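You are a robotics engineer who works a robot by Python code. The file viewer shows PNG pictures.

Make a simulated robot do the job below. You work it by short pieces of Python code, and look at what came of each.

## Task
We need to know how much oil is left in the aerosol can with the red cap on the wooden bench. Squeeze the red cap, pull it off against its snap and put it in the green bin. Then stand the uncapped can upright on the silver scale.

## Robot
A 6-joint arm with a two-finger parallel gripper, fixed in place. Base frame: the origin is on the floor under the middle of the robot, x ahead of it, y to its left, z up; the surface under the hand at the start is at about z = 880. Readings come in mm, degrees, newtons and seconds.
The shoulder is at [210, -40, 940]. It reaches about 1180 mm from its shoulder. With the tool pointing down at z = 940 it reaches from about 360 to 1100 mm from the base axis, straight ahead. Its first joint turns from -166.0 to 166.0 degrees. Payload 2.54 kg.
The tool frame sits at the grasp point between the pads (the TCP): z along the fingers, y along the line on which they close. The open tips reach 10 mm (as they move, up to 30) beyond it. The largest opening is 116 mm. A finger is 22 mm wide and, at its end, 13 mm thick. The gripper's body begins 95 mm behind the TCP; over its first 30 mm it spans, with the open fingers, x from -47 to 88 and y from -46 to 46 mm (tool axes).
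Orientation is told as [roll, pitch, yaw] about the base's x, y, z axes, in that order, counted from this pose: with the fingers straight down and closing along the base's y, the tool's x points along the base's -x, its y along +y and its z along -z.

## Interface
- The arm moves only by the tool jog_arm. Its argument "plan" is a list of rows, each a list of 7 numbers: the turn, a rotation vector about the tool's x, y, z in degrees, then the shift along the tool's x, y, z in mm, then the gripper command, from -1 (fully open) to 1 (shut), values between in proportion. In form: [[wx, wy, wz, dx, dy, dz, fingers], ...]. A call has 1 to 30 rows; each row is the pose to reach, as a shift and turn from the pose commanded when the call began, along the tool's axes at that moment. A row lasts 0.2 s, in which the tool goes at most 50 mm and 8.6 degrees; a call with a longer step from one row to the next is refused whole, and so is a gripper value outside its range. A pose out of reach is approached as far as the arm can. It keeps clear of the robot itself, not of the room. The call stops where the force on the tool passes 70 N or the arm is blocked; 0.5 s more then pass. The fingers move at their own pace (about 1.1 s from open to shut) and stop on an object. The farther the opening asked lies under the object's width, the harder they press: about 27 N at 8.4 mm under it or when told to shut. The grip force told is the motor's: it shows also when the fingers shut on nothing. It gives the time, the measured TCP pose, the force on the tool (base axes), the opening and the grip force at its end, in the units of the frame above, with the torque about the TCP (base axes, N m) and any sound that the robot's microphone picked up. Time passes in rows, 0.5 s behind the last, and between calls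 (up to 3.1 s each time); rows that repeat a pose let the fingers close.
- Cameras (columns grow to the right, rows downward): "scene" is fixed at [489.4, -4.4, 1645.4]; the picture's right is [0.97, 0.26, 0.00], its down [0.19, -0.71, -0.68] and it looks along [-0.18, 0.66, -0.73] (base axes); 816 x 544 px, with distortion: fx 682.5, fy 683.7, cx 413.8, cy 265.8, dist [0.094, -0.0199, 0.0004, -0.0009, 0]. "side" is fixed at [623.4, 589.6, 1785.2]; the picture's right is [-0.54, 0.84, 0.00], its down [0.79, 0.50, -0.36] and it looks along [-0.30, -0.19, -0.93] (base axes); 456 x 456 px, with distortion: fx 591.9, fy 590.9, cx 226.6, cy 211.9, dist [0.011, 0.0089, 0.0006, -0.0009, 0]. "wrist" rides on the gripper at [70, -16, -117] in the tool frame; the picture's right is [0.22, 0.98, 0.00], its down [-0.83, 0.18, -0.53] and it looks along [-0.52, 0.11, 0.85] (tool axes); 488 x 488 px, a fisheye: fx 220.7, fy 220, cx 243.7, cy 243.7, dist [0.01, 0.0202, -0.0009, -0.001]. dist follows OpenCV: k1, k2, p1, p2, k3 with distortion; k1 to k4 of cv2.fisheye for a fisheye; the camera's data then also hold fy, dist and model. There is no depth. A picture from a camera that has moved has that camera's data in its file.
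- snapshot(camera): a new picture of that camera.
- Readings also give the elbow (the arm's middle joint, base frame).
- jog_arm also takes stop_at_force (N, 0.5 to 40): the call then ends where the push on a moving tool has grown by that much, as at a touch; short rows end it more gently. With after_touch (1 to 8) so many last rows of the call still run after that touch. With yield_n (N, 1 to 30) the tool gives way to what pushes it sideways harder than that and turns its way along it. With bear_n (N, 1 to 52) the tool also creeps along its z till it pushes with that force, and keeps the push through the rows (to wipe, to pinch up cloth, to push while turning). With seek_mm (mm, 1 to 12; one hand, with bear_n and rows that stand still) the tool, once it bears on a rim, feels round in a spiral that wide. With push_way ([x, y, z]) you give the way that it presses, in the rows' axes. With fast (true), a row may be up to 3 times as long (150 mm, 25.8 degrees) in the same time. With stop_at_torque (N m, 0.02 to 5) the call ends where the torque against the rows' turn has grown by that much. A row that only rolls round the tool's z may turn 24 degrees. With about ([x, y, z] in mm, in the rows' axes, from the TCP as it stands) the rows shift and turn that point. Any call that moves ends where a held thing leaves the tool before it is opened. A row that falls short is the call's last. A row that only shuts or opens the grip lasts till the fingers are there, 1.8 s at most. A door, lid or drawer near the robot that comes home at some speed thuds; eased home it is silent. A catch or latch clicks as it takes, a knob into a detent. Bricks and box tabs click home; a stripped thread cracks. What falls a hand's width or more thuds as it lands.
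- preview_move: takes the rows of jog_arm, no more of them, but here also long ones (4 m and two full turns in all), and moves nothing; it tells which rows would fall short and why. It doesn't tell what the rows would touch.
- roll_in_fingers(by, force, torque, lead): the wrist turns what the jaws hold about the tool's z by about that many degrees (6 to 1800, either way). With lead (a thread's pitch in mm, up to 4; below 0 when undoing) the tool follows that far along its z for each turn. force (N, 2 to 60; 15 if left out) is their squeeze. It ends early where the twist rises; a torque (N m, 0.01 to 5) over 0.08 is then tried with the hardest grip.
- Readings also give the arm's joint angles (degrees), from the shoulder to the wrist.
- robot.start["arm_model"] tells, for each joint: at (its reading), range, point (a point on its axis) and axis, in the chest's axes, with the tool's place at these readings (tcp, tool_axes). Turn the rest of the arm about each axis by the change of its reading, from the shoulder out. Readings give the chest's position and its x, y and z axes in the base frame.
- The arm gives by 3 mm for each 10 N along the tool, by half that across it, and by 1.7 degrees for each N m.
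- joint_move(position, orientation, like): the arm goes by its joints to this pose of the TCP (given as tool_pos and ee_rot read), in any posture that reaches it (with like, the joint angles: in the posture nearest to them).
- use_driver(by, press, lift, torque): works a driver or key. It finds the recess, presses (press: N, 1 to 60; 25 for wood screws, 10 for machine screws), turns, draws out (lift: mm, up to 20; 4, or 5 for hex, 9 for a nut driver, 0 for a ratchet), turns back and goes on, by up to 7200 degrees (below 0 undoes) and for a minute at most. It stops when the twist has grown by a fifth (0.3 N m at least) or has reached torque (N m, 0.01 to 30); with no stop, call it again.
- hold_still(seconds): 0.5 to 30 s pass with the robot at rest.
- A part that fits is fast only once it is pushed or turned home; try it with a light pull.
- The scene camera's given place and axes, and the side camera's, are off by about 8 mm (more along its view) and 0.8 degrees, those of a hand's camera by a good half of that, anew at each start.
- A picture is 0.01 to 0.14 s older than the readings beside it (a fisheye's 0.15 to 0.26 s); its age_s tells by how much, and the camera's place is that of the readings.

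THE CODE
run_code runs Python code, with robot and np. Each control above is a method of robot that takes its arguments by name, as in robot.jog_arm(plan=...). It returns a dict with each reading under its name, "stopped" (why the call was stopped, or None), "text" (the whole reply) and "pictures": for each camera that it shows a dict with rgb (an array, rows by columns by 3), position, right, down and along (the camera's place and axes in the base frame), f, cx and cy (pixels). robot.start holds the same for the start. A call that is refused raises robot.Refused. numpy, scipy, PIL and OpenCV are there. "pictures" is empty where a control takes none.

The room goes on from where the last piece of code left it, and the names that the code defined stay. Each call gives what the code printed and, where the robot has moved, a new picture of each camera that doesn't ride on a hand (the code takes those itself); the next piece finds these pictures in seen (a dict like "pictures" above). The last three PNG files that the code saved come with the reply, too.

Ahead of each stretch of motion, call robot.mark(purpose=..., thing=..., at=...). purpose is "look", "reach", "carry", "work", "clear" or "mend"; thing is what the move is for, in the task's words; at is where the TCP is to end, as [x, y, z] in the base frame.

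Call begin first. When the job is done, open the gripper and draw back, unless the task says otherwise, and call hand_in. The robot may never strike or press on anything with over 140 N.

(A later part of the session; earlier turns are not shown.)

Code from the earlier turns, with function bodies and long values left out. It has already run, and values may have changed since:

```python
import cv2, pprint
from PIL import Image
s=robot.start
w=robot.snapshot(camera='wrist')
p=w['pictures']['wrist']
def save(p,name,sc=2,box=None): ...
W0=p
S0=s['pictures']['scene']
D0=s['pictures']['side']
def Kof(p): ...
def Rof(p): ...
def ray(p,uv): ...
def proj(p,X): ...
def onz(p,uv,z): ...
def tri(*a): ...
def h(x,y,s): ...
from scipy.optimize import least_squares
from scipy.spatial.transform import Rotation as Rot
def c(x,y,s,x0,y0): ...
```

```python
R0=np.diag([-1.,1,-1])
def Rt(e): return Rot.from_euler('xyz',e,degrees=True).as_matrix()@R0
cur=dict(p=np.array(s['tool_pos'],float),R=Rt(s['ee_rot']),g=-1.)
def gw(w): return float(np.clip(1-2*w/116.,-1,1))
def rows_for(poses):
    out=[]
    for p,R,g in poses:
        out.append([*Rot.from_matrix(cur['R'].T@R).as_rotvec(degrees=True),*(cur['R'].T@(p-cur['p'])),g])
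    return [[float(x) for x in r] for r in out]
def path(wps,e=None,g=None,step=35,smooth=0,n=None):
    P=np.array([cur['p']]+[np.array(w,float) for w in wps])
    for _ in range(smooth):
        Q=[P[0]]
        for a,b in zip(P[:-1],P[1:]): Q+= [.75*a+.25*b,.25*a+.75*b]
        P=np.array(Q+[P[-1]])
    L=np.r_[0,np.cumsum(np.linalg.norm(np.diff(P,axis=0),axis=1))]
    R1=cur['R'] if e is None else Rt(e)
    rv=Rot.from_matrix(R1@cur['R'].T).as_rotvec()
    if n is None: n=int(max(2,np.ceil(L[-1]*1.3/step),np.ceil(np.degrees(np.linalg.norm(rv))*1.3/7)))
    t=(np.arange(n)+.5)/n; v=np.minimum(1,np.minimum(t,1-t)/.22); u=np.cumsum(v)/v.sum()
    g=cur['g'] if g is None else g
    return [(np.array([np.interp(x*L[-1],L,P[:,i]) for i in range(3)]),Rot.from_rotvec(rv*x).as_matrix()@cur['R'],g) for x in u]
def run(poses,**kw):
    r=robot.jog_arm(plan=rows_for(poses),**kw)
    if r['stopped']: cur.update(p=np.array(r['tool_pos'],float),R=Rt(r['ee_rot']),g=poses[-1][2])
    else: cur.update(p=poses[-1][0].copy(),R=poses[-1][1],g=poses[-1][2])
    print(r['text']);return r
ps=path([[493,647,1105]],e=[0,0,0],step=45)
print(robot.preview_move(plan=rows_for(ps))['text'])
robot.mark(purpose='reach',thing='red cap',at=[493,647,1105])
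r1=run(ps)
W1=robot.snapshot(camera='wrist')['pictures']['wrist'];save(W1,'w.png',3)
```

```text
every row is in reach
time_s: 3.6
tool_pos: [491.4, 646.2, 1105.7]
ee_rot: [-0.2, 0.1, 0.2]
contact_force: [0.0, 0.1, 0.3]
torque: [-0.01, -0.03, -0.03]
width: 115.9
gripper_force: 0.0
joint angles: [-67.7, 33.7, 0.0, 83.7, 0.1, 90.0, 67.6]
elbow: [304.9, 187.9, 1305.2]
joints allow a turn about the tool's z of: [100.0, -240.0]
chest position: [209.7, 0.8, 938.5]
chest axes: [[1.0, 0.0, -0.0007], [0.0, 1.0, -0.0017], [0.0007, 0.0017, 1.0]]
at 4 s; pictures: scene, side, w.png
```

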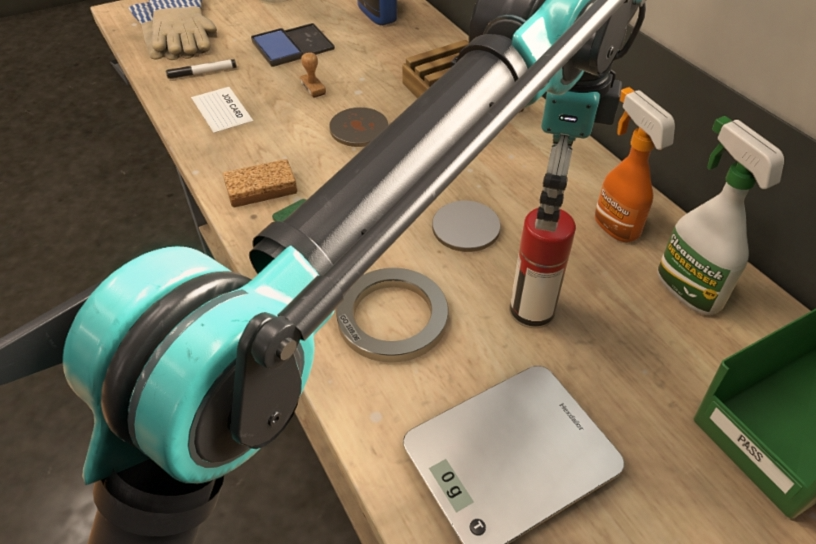

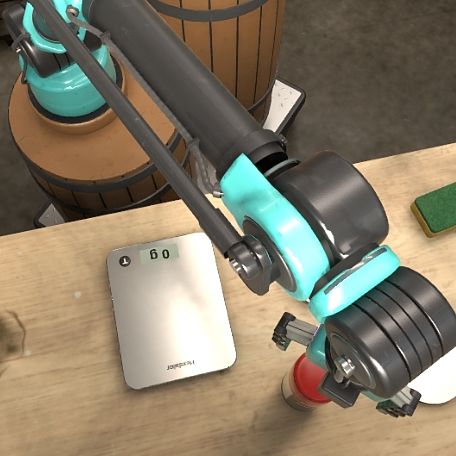

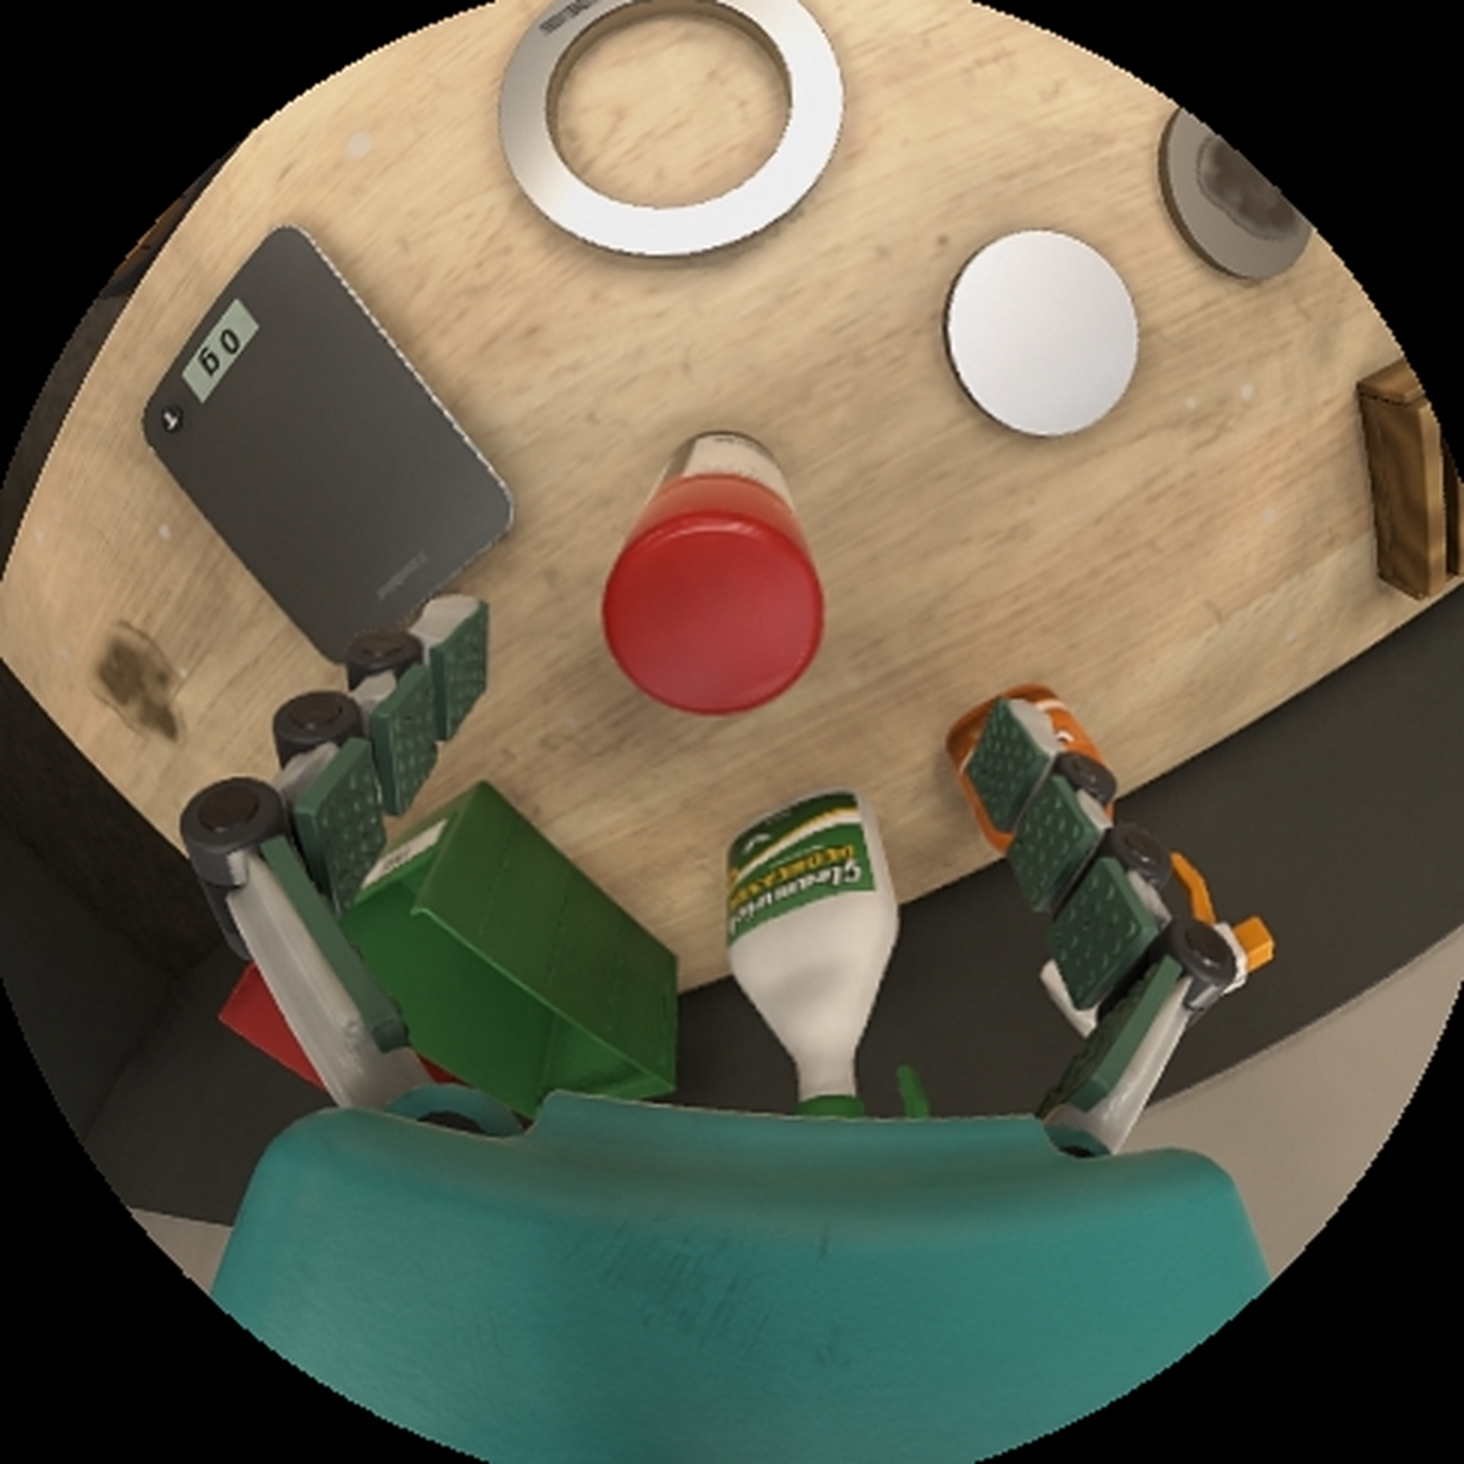

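```python
S1=seen['scene'];D1=seen['side']
cs=lambda x,y:c(x,y,4,260,250); cd=lambda x,y:c(x,y,4,60,150); cw=lambda x,y:c(x,y,6,130,130); w3=lambda x,y:h(x,y,3)
cams={'S':S0,'D':D0,'W0':W0,'W1':W1}
obs={
'spot1':{'S':cs(108,306),'D':cd(1113,114),'W0':cw(801,205)},
'spot2':{'S':cs(463,667),'D':cd(698,295),'W0':cw(437,564),'W1':w3(359,146)},
'spot3':{'D':cd(71,578),'W0':cw(113,922),'W1':w3(165,531)},
'spot4':{'D':cd(1351,708),'W1':w3(943,241)},
'spot5':{'S':cs(1541,487),'W1':w3(571,721)},
'spot6':{'S':h(940,341,2),'W1':w3(1247,391)},
'spot7':{'S':h(507,434,2),'W0':h(733,259,2)},
'spot8':{'S':h(392,344,2),'W0':h(822,172,2)},
'T':{'S':cs(871,1108),'D':cd(259,444),'W0':cw(161,840),'W1':w3(172,419)},
'd1':{'S':cs(676,874),'D':cd(467,373),'W0':cw(274,737),'W1':w3(239,298)},
'd2':{'S':cs(744,836),'D':cd(476,427),'W0':cw(311,774),'W1':w3(259,326)},
'd3':{'S':cs(856,1010),'D':cd(328,457),'W0':cw(215,837),'W1':w3(200,403)},
'd4':{'S':cs(788,1050),'D':cd(319,402),'W0':cw(179,797),'W1':w3(182,375)},
'disc':{'S':h(932,448,2),'W1':w3(1044,332)},
'binfl':{'S':h(1390,838,2),'W0':c(367,473,7,170,260),'W1':w3(483,781)},
'bintop':{'S':h(1449,725,2),'W0':c(338,688,7,170,260),'W1':w3(414,910)},
'binbl':{'W0':c(603,655,7,170,260),'W1':w3(677,959)},
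'binfr':{'S':h(1585,1037,2),'W0':c(163,547,7,170,260)},
}
def adj(p,v):
    R=Rof(p);q=dict(p);q['position']=np.array(p['position'])+R@v[:3]
    R2=R@Rot.from_rotvec(v[3:6],degrees=True).as_matrix();q['right'],q['down'],q['along']=R2.T;return q
def BA():
    names=list(obs)
    X0=np.array([tri(*[(cams[k],uv) for k,uv in obs[n].items()])[0] for n in names])
    wk=[k for k in cams if k[0]=='W']
    nc=18+6*len(wk)
    def getc(x):
        C={'S':adj(cams['S'],x[:6]),'D':adj(cams['D'],x[6:12])}
        for i,k in enumerate(wk): C[k]=adj(cams[k],x[12:18]+x[18+6*i:24+6*i])
        return C
    def f(x):
        C=getc(x);X=x[nc+1:].reshape(-1,3);r=[x[:12]/np.tile([5,5,8,.5,.5,.5],2),x[12:18]/[3,3,4,.3,.3,.3],x[18:nc]/np.tile([.7,.7,.7,.1,.1,.1],len(wk))]
        for n,P in zip(names,X):
            for k,uv in obs[n].items(): r.append((proj(C[k],P)[0]-uv)/(1. if n[:3] in('bin','dis') else .35))
            if n[:4]=='spot': r.append([(P[2]-x[nc])/.5])
        return np.concatenate(r)
    o=least_squares(f,np.r_[np.zeros(nc),872,X0.ravel()],loss='soft_l1')
    print('cost',o.cost,len(o.fun));print(o.x[:nc].reshape(-1,6).round(2),'bench',o.x[nc])
    for n,P in zip(names,o.x[nc+1:].reshape(-1,3)): print(n,P.round(1))
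    return getc(o.x),o.x,o.x[nc]
C,xo,zb=BA()
save(W1,'a.png',8,(180,130,300,250));save(W1,'b.png',6,(60,180,420,360))
```

```text
cost 12.62023278292904 142
[[ 3.19  0.88  1.24 -0.15 -0.01 -0.3 ]
 [-0.41 -3.86 -5.97  0.4  -0.04 -0.15]
 [ 0.46 -0.63  0.76 -0.72 -0.29  0.34]
 [-0.04  0.41 -0.26 -0.09 -0.03  0.04]
 [ 0.06 -0.46  0.29  0.04  0.01 -0.01]] bench 879.4439383018707
spot1 [165.8 519.7 879.3]
spot2 [329.7 416.2 879.5]
spot3 [562.5 272.4 879.3]
spot4 [337.4 718.3 879.5]
spot5 [652.5 577.  879.6]
spot6 [341.5 923.7 879.4]
spot7 [ 28.4 712.8 879.5]
spot8 [-112.2  789.7  879.5]
T [481.6 307.9 898.5]
d1 [413.2 359.3 896.5]
d2 [429.5 375.6 897.3]
d3 [472.  333.2 899.1]
d4 [455.7 317.3 898. ]
disc [366.  778.9 890.1]
binfl [712.6 519.7 883. ]
bintop [ 708.1  516.3 1007.1]
binbl [873.3 679.7 879.5]
binfr [813.1 423.1 881. ]
at 4 s; pictures: a.png
```

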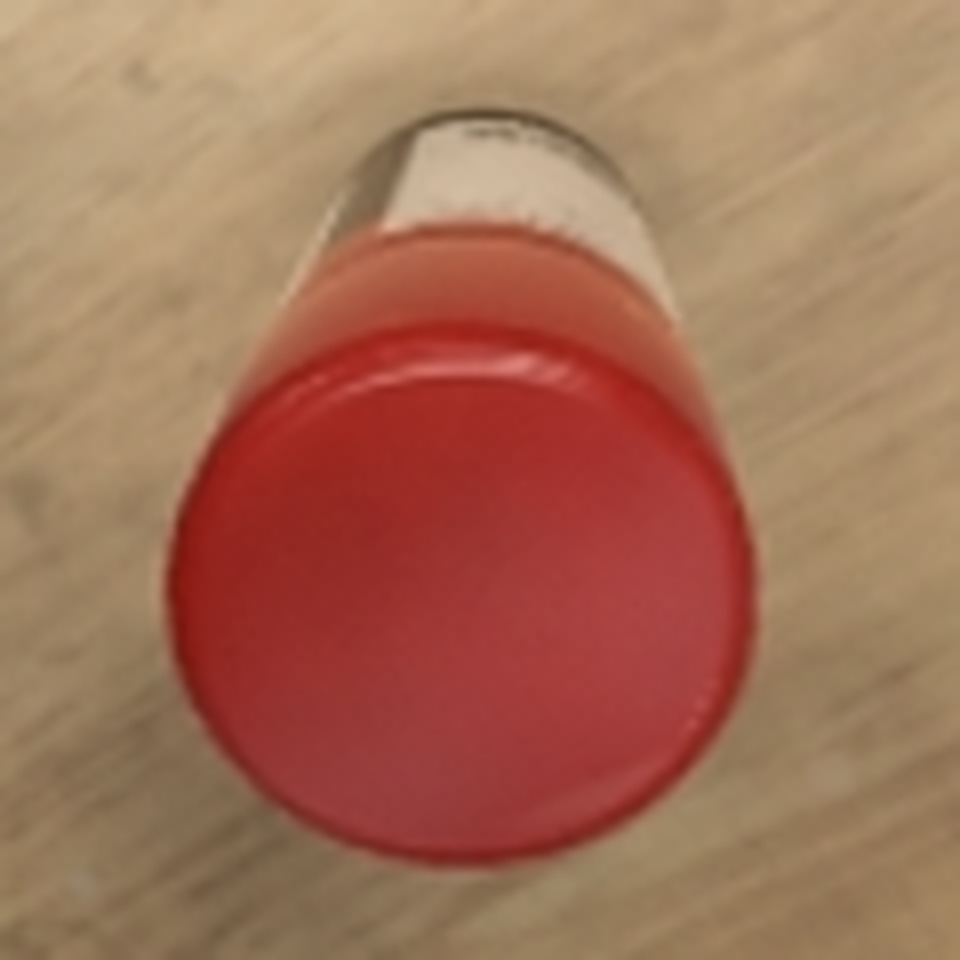

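```python
ca=lambda x,y:c(x,y,7,480,190); cb=lambda x,y:c(x,y,8,260,330); cc=lambda x,y:c(x,y,7,170,260); ce=lambda x,y:c(x,y,8,180,130)
th=np.linspace(0,2*np.pi,720)
def circ(x,y,z,r): return np.c_[x+r*np.cos(th),y+r*np.sin(th),np.full_like(th,z)]
top={'S':[ca(*p) for p in [(480,115),(380,138),(320,200),(600,150),(660,220),(671,265)]],
 'D':[cb(*p) for p in [(470,147),(691,370),(480,585),(268,360),(630,215),(625,525),(325,215)]],
 'W1':[ce(*p) for p in [(168,590),(758,590),(470,868),(465,325),(250,785),(680,785),(240,420),(680,410)]],
 'W0':[cc(*p) for p in [(770,610),(850,590),(710,592)]]}
seam={'S':[ca(*p) for p in [(300,458),(350,500),(420,530),(480,537),(550,525),(590,505)]],'W0':[cc(*p) for p in [(700,432),(740,408),(790,400),(840,408)]]}
foot={'S':[ca(*p) for p in [(215,850),(270,912),(380,950),(460,937),(515,890)]],'W0':[cc(*p) for p in [(668,195),(700,162),(745,150),(795,165)]],'D':[cb(*p) for p in [(166,460),(200,570),(280,637),(350,653),(195,360)]],'W1':[ce(*p) for p in [(485,107),(580,135),(630,190),(410,125)]]}
def f(x):
    r=[]
    for d,z,rad in((top,x[2],x[3]),(seam,x[4],x[5]),(foot,zb+1,x[6])):
        for k,pts in d.items():
            u=proj(C[k],circ(x[0],x[1],z,rad)).astype(np.float32)
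            r+=[cv2.pointPolygonTest(u,(float(p[0]),float(p[1])),True) for p in pts]
    return np.array(r)
o=least_squares(f,[494,644,1045,32,995,33,33],diff_step=1e-4,x_scale=1)
print(o.x.round(1),o.fun.round(1))
can=o.x.copy()
# finger tips in wrist view, tool frame
Rm=Rt(r1['ee_rot']);pm=np.array(r1['tool_pos'])
for n,uv,y in (('L tip near',(488,601),-58),('L tip far',(487,688),-58),('R tip near',(1001,699),58),('R tip far',(964,768),58),('L pad top near',(441,652),-58),('L pad top far',(447,740),-58),('R pad top near',(1048,760),58),('R pad top far',(1003,832),58)):
    o_,d=ray(C['W1'],w3(*uv));o_=Rm.T@(o_-pm);d=Rm.T@d;print(n,(o_+d*(y-o_[1])/d[1]).round(1))
sc=[onz(C['D'],cd(*p),898) for p in [(181,406),(596,320),(714,868),(268,968)]];print(np.round(sc),np.mean(sc,0))
for uv in[(676,1092),(537,1110)]: print(onz(C['W1'],w3(*uv),1007))
```

```text
[ 494.5  641.2 1051.4   31.6 1007.7   33.2   32.1] [ 0.2  0.7  0.1  0.4  1.3  0.6 -0.5  0.2 -0.4 -0.8 -0.6  0.8 -0.1 -0.
 -0.  -0.6  0.3 -0.6 -0.6  0.5 -0.2 -0.3 -0.2  0.1 -0.5 -0.2 -0.3 -0.2
  0.2  0.5  0.4  0.2  0.2  0.1 -0.   1.5  1.9  1.7  1.   0.6  0.5  0.4
  0.7 -1.  -1.  -0.8 -0.6 -0.9 -0.7 -0.6 -0.2 -0.7]
L tip near [  8.8 -58.   14.7]
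L tip far [-14.9 -58.   15.8]
R tip near [14.8 58.   1.3]
R tip far [-6.  58.   3.3]
L pad top near [ 10.1 -58.  -13.9]
L pad top far [-11.5 -58.  -12.1]
R pad top near [ 16.5  58.  -24.5]
R pad top far [ -3.4  58.  -23. ]
[[486. 272. 898.]
 [367. 391. 898.]
 [523. 545. 898.]
 [639. 428. 898.]] [503.70278444 408.95400319 898.        ]
[ 868.61436544  685.28290929 1007.        ]
[ 941.94708563  583.69955583 1007.        ]
at 4 s; pictures: none, as the robot has not moved
```

```python
off=cur['p']-np.array(r1['tool_pos']);print(off)
tgt=np.array([496,639,1041.])
robot.mark(purpose='reach',thing='red cap',at=tgt.tolist())
r2=run(path([tgt+off+[0,0,35],tgt+off],e=[0.2,-0.1,0],g=gw(84),step=16,smooth=1))
W2=robot.snapshot(camera='wrist')['pictures']['wrist'];save(W2,'w.png',3)
S2=robot.snapshot(camera='scene')['pictures']['scene'];save(S2,'a.png',6,(480,150,620,340))
```

```text
[ 1.6  0.8 -0.7]
time_s: 5.2
tool_pos: [497.1, 638.8, 1042.3]
ee_rot: [0.3, -0.1, 0.1]
contact_force: [0.5, 0.7, 0.0]
torque: [0.01, -0.05, -0.01]
width: 84.0
gripper_force: 0.0
joint angles: [-67.1, 32.5, 0.0, 93.8, 0.1, 89.6, 67.0]
elbow: [300.3, 177.8, 1315.0]
joints allow a turn about the tool's z of: [100.0, -240.0]
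chest position: [209.7, 0.7, 938.5]
chest axes: [[1.0, 0.0, -0.0007], [0.0, 1.0, -0.0016], [0.0007, 0.0016, 1.0]]
at 5 s; pictures: scene, side, w.png, a.png
```

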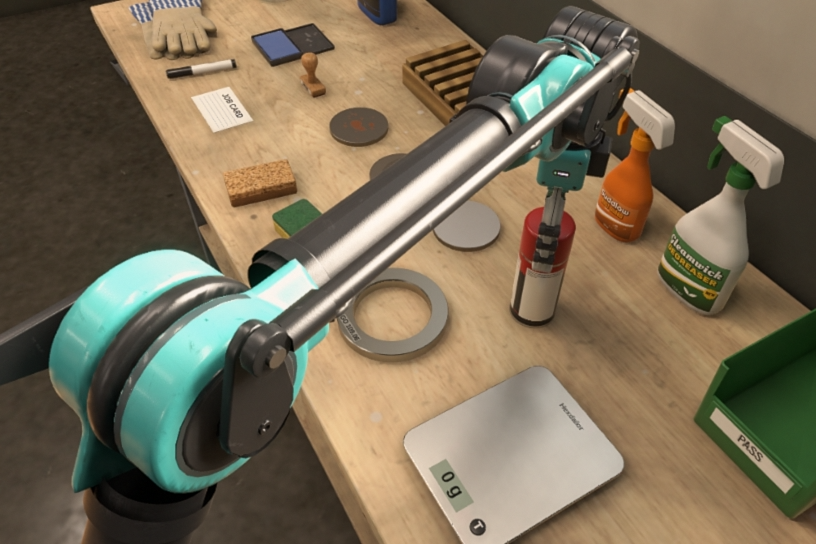

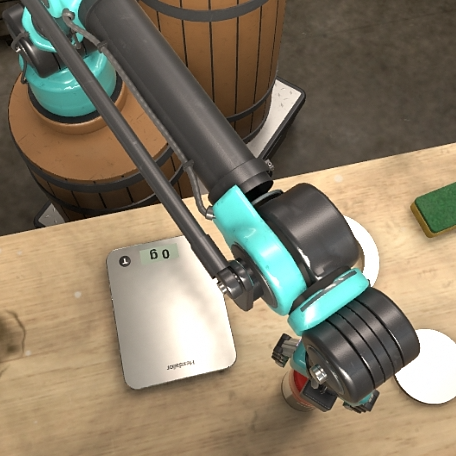

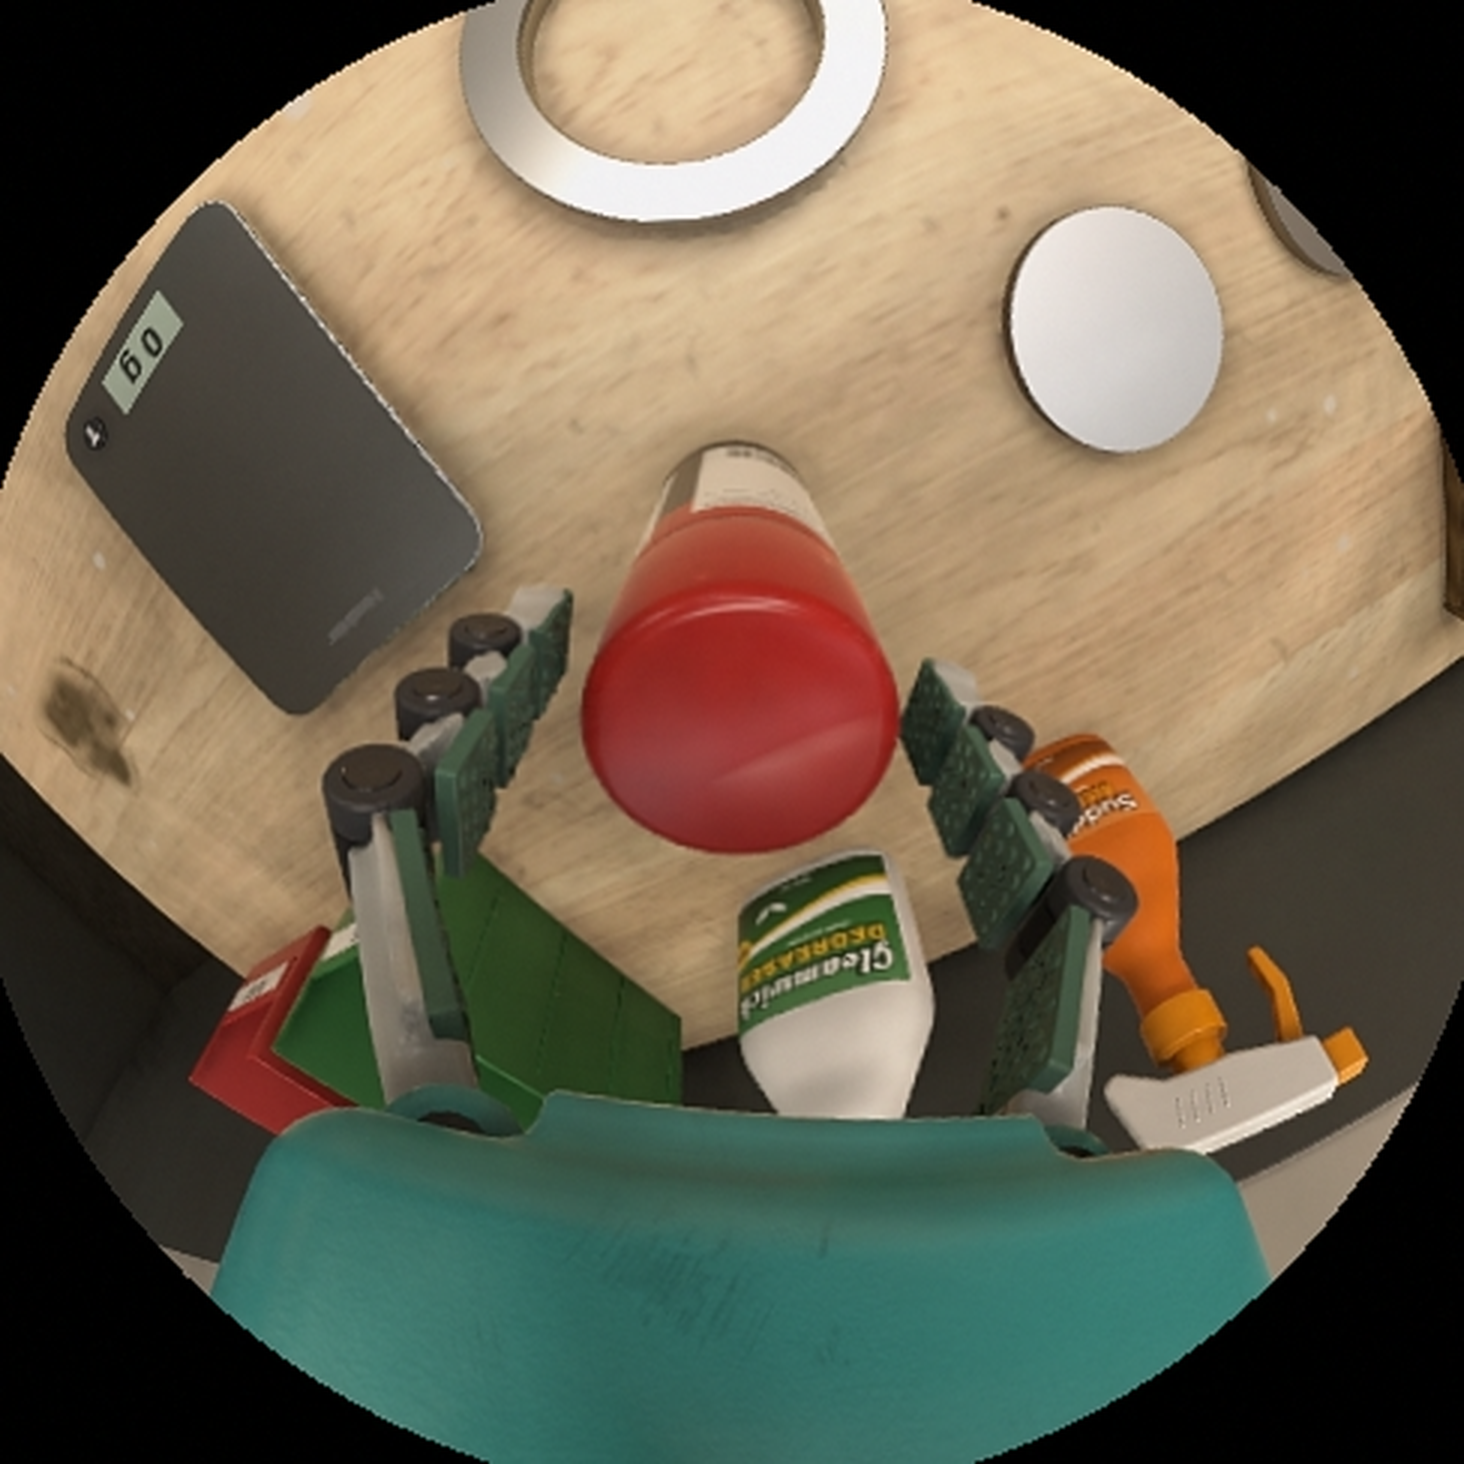

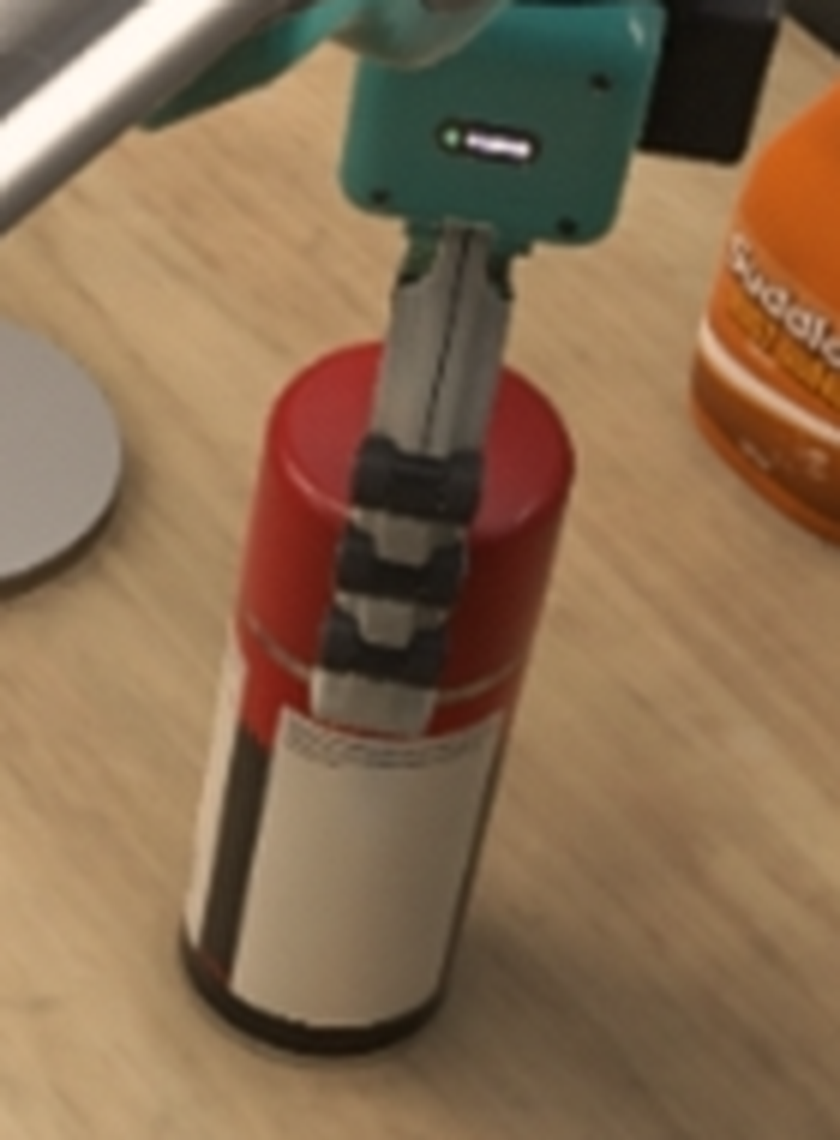

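```python
cams['W2']=W2
for n,uv in dict(spot3=(99,561),spot4=(1003,214),spot5=(558,778),spot6=(1330,404),T=(95,434),d1=(161,290),d2=(184,322),d3=(125,415),d4=(102,384),disc=(1117,329),binbl=(681,1018)).items(): obs[n]['W2']=w3(*uv)
C,xo,zb=BA()
top['W2']=[w3(*p) for p in [(582,715),(899,720),(745,854),(630,813),(850,812),(620,635),(860,635),(740,587)]]
foot['W2']=[w3(*p) for p in [(738,440),(700,449),(780,455)]]
o=least_squares(f,can,diff_step=1e-4,x_scale=1);can=o.x.copy();print(can.round(1))
def tips(cam,r,L,R):
    Rm=Rt(r['ee_rot']);pm=np.array(r['tool_pos'])
    o_,a=ray(cam,L);_,b=ray(cam,R);ot=Rm.T@(o_-pm);a=Rm.T@a;b=Rm.T@b;a/=a[2];b/=b[2]
    t=r['width']/(b[1]-a[1]);A=ot+a*t;B=ot+b*t;print(A.round(1),B.round(1),'mid base',(pm+Rm@((A+B)/2)).round(1))
tips(C['W2'],r2,w3(573,592),w3(923,659));tips(C['W2'],r2,w3(567,668),w3(899,726))
tips(C['W1'],r1,w3(488,601),w3(1001,699));tips(C['W1'],r1,w3(487,688),w3(964,768))
o_,d=ray(C['S'],c(370,726,6,480,150));print(o_+d*(641-42-13-o_[1])/d[1])
```

```text
cost 17.28112899838093 170
[[ 2.6   1.53 -0.2  -0.18  0.03 -0.19]
 [-0.54 -3.17 -6.47  0.44 -0.07 -0.06]
 [ 0.81 -0.67  0.77 -0.65 -0.35  0.38]
 [-0.11  0.35 -0.25 -0.08 -0.06  0.06]
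 [-0.39 -0.42  1.12  0.01 -0.03 -0.  ]
 [ 0.69  0.01 -0.39  0.02  0.07 -0.02]] bench 878.1662498487202
spot1 [165.5 519.4 878.1]
spot2 [329.5 415.5 878.2]
spot3 [562.6 270.9 878.1]
spot4 [337.8 717.9 878.2]
spot5 [653.3 575.8 878.3]
spot6 [342.4 923.8 878.1]
spot7 [ 28.  713.3 878.2]
spot8 [-112.7  790.6  878.2]
T [481.7 306.7 897.2]
d1 [413.1 358.3 895.2]
d2 [429.3 374.6 895.8]
d3 [472.  332.1 897.4]
d4 [455.8 316.  897. ]
disc [367.  778.1 888.7]
binfl [713.5 518.5 881.3]
bintop [ 709.   515.2 1005.7]
binbl [877.8 678.8 874.9]
binfr [814.1 421.6 879.1]
[ 495.1  640.4 1051.5   31.3 1006.4   33.    32.3]
[ 12.3 -39.6  22.1] [12.5 44.4 22.1] mid base [ 484.7  641.3 1020.2]
[ -7.5 -39.2  21.9] [-7.  44.8 21.9] mid base [ 504.4  641.7 1020.4]
[ 12.5 -55.4   6.6] [12.2 60.5  6.6] mid base [ 479.   648.7 1099.1]
[-10.  -55.7   8.3] [-9.2 60.2  8.3] mid base [ 501.   648.5 1097.4]
[ 495.85559851  586.         1019.7086274 ]
at 5 s; pictures: none, as the robot has not moved
```

```python
robot.mark(purpose='work',thing='red cap',at=[497,638,1040])
p=cur['p']+[0.3,-0.9,-2]
r3=run([(p,cur['R'],gw(70))]*2+[(p,cur['R'],1.)]*4)
W3=robot.snapshot(camera='wrist')['pictures']['wrist'];save(W3,'w.png',2)
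S3=robot.snapshot(camera='scene')['pictures']['scene'];save(S3,'a.png',6,(480,150,620,340))
```

```text
time_s: 6.8
tool_pos: [496.3, 637.3, 1040.5]
ee_rot: [0.3, 0.0, 0.1]
contact_force: [0.5, 1.5, 2.0]
mean force: [0.21, -0.1, 1.09]
torque: [0.0, 0.0, 0.01]
width: 66.0
gripper_force: 26.9
joint angles: [-67.0, 32.4, 0.0, 94.1, 0.1, 89.6, 67.0]
elbow: [300.3, 177.8, 1315.0]
joints allow a turn about the tool's z of: [100.0, -240.0]
chest position: [209.7, 0.7, 938.5]
chest axes: [[1.0, 0.0, -0.0006], [0.0, 1.0, -0.0016], [0.0006, 0.0016, 1.0]]
at 7 s; pictures: scene, side, w.png, a.png
```

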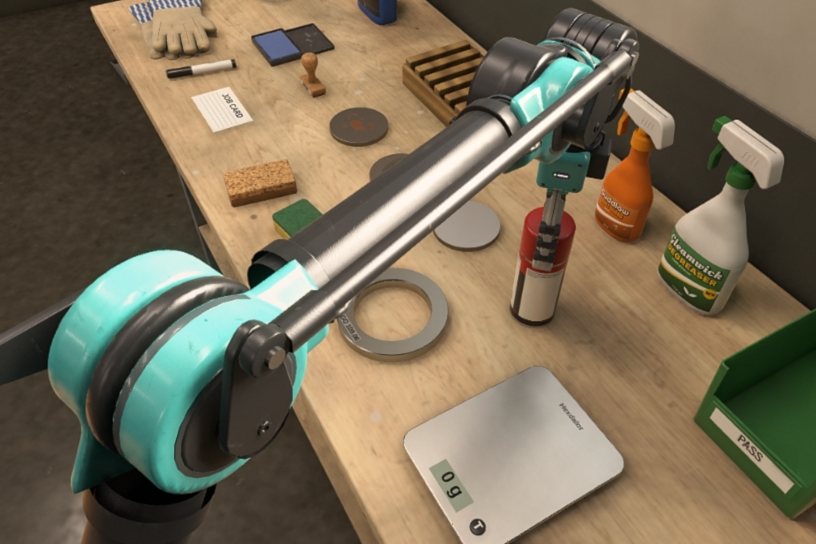

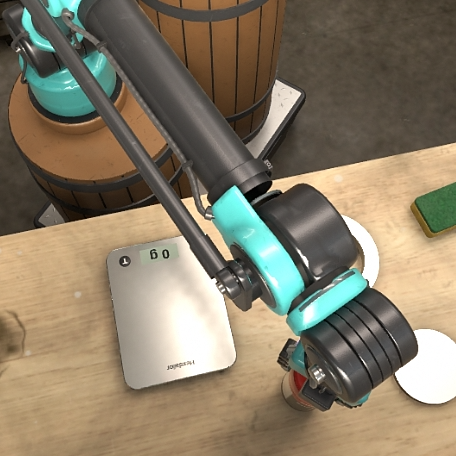

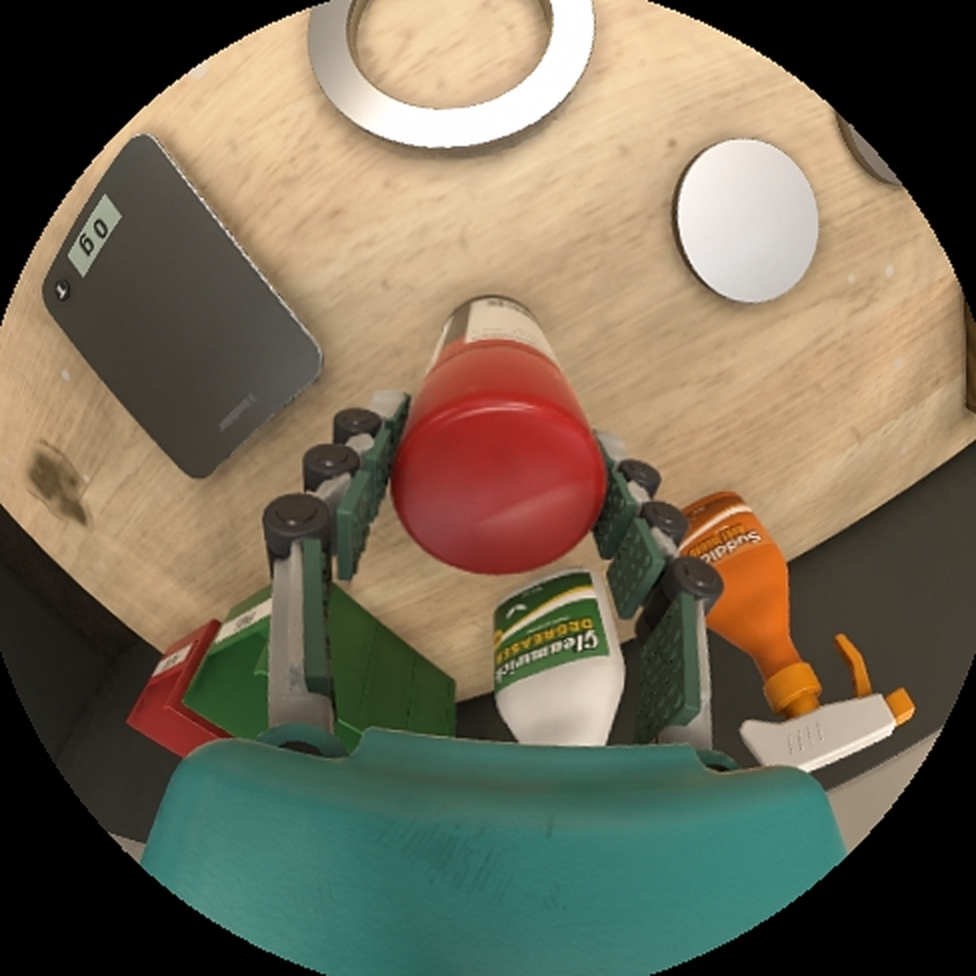

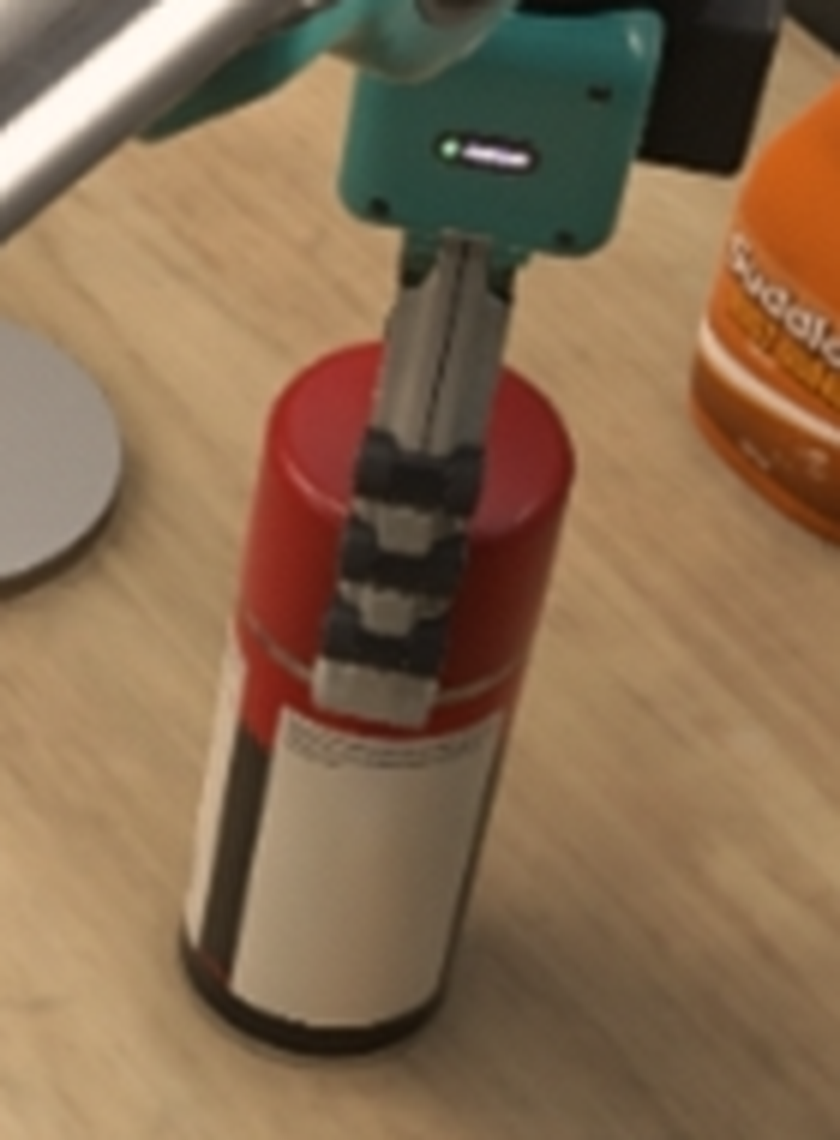

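```python
robot.mark(purpose='work',thing='red cap',at=[496.3,637.3,1052.5])
pg=cur['p'].copy()
r4=run([(pg+[0,0,z],cur['R'],1.) for z in (1.5,3.5,6,9,12)])
W4=robot.snapshot(camera='wrist')['pictures']['wrist'];save(W4,'w.png',2)
S4=robot.snapshot(camera='scene')['pictures']['scene'];save(S4,'a.png',6,(480,150,620,340))
```

```text
time_s: 8.1
tool_pos: [496.6, 637.7, 1053.8]
ee_rot: [0.2, 0.0, 0.1]
contact_force: [-0.4, -0.5, -3.1]
torque: [0.02, -0.01, 0.01]
width: 66.0
gripper_force: 26.7
joint angles: [-67.0, 32.4, 0.0, 92.3, 0.1, 89.7, 67.0]
elbow: [300.3, 177.8, 1315.0]
joints allow a turn about the tool's z of: [100.0, -240.0]
chest position: [209.8, 0.9, 938.4]
chest axes: [[1.0, 0.0, -0.0007], [0.0, 1.0, -0.0018], [0.0007, 0.0018, 1.0]]
at 8 s; pictures: scene, side, w.png, a.png
```

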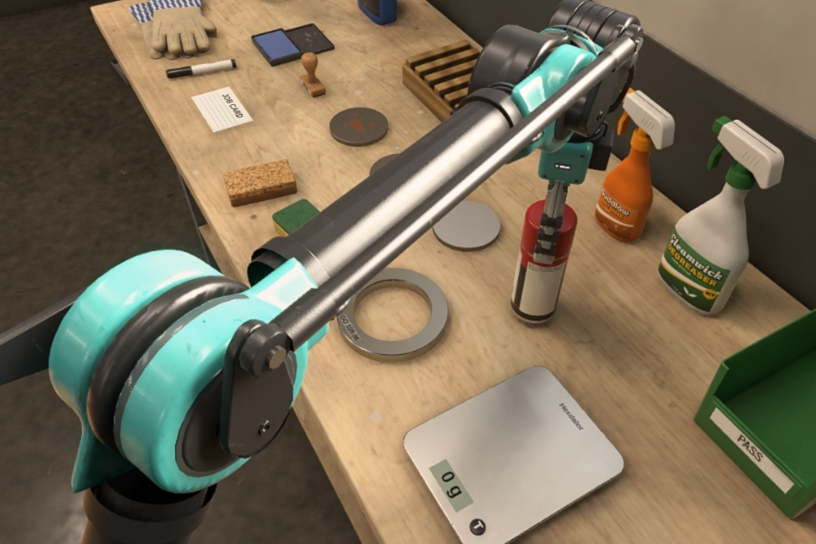

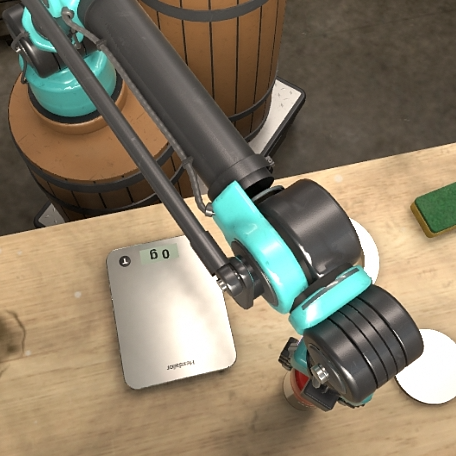

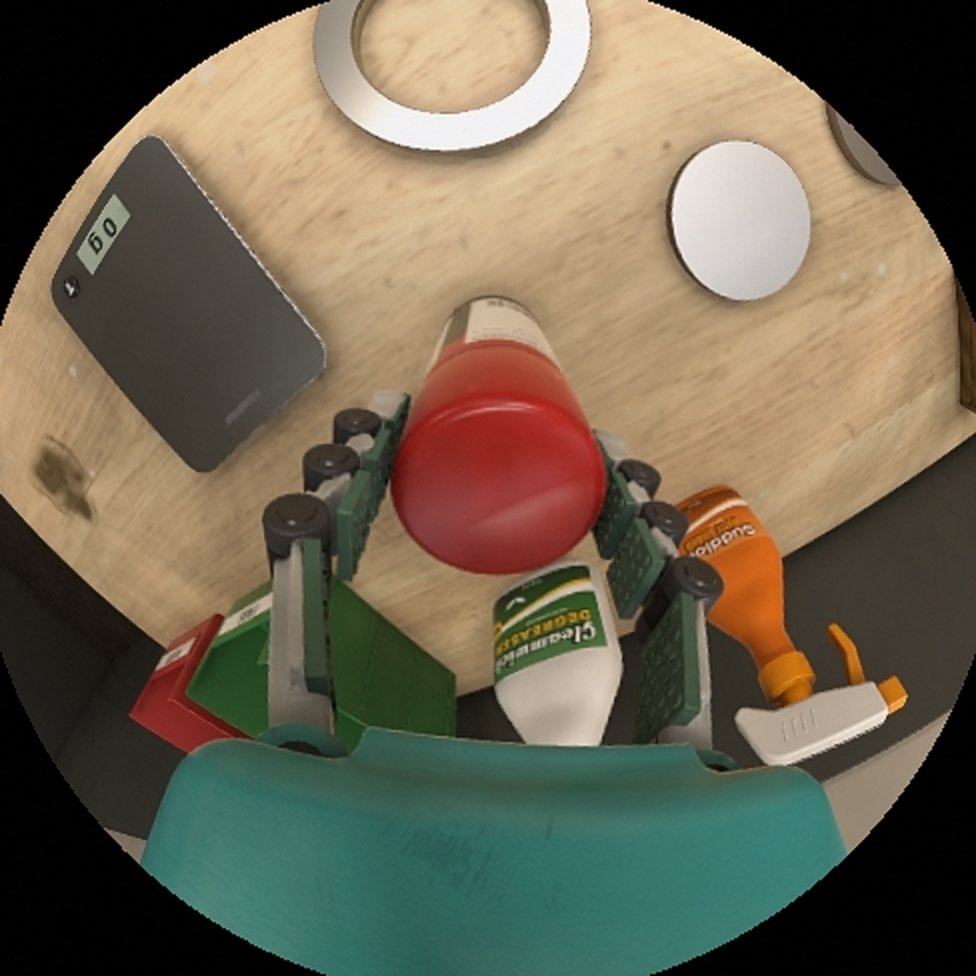

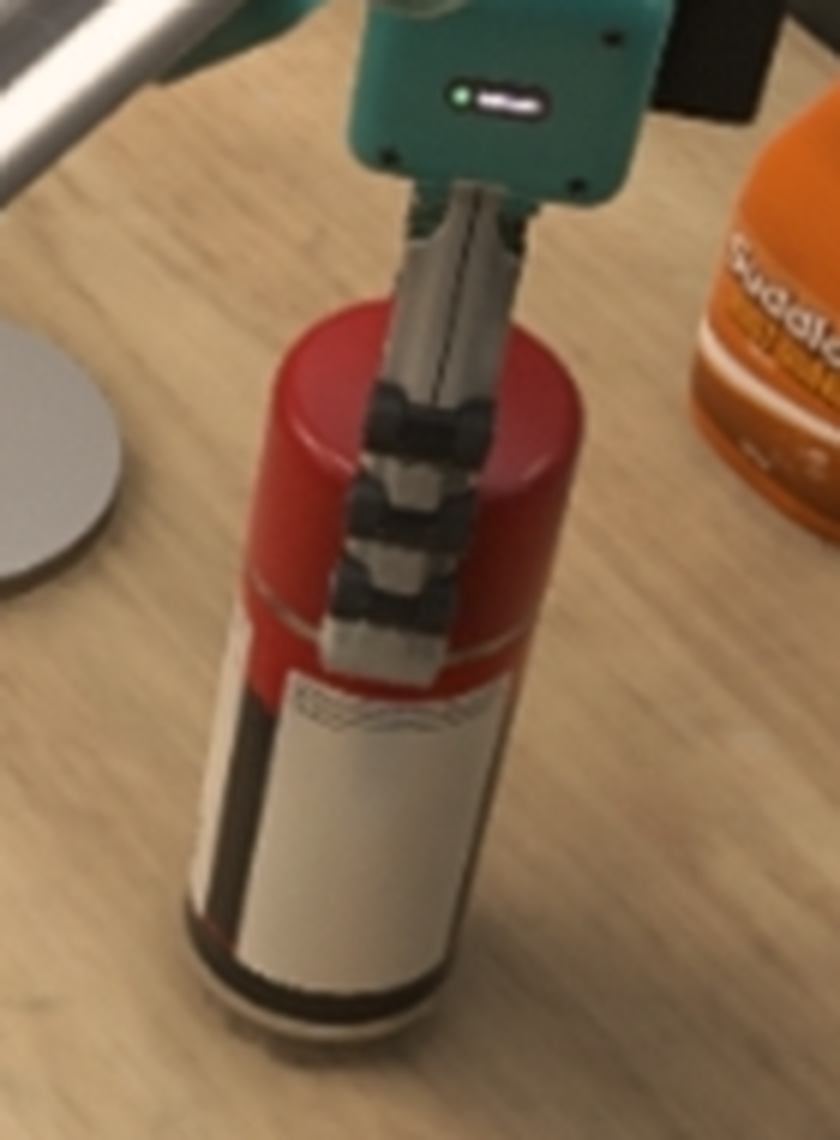

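```python
def avg(cam,n=5):
    ps=[robot.snapshot(camera=cam)['pictures'][cam] for _ in range(n)]
    q=dict(ps[-1]);q['rgb']=np.mean([p['rgb'] for p in ps],0);return q
W4=avg('wrist');S4=avg('scene')
def gam(p,g=.7):
    q=dict(p);q['rgb']=255*(np.asarray(p['rgb'])/255.)**g;return q
save(gam(W4),'w.png',9,(160,140,340,300));save(gam(S4),'a.png',12,(505,190,590,285))
```

```text
at 8 s; pictures: w.png, a.png
```

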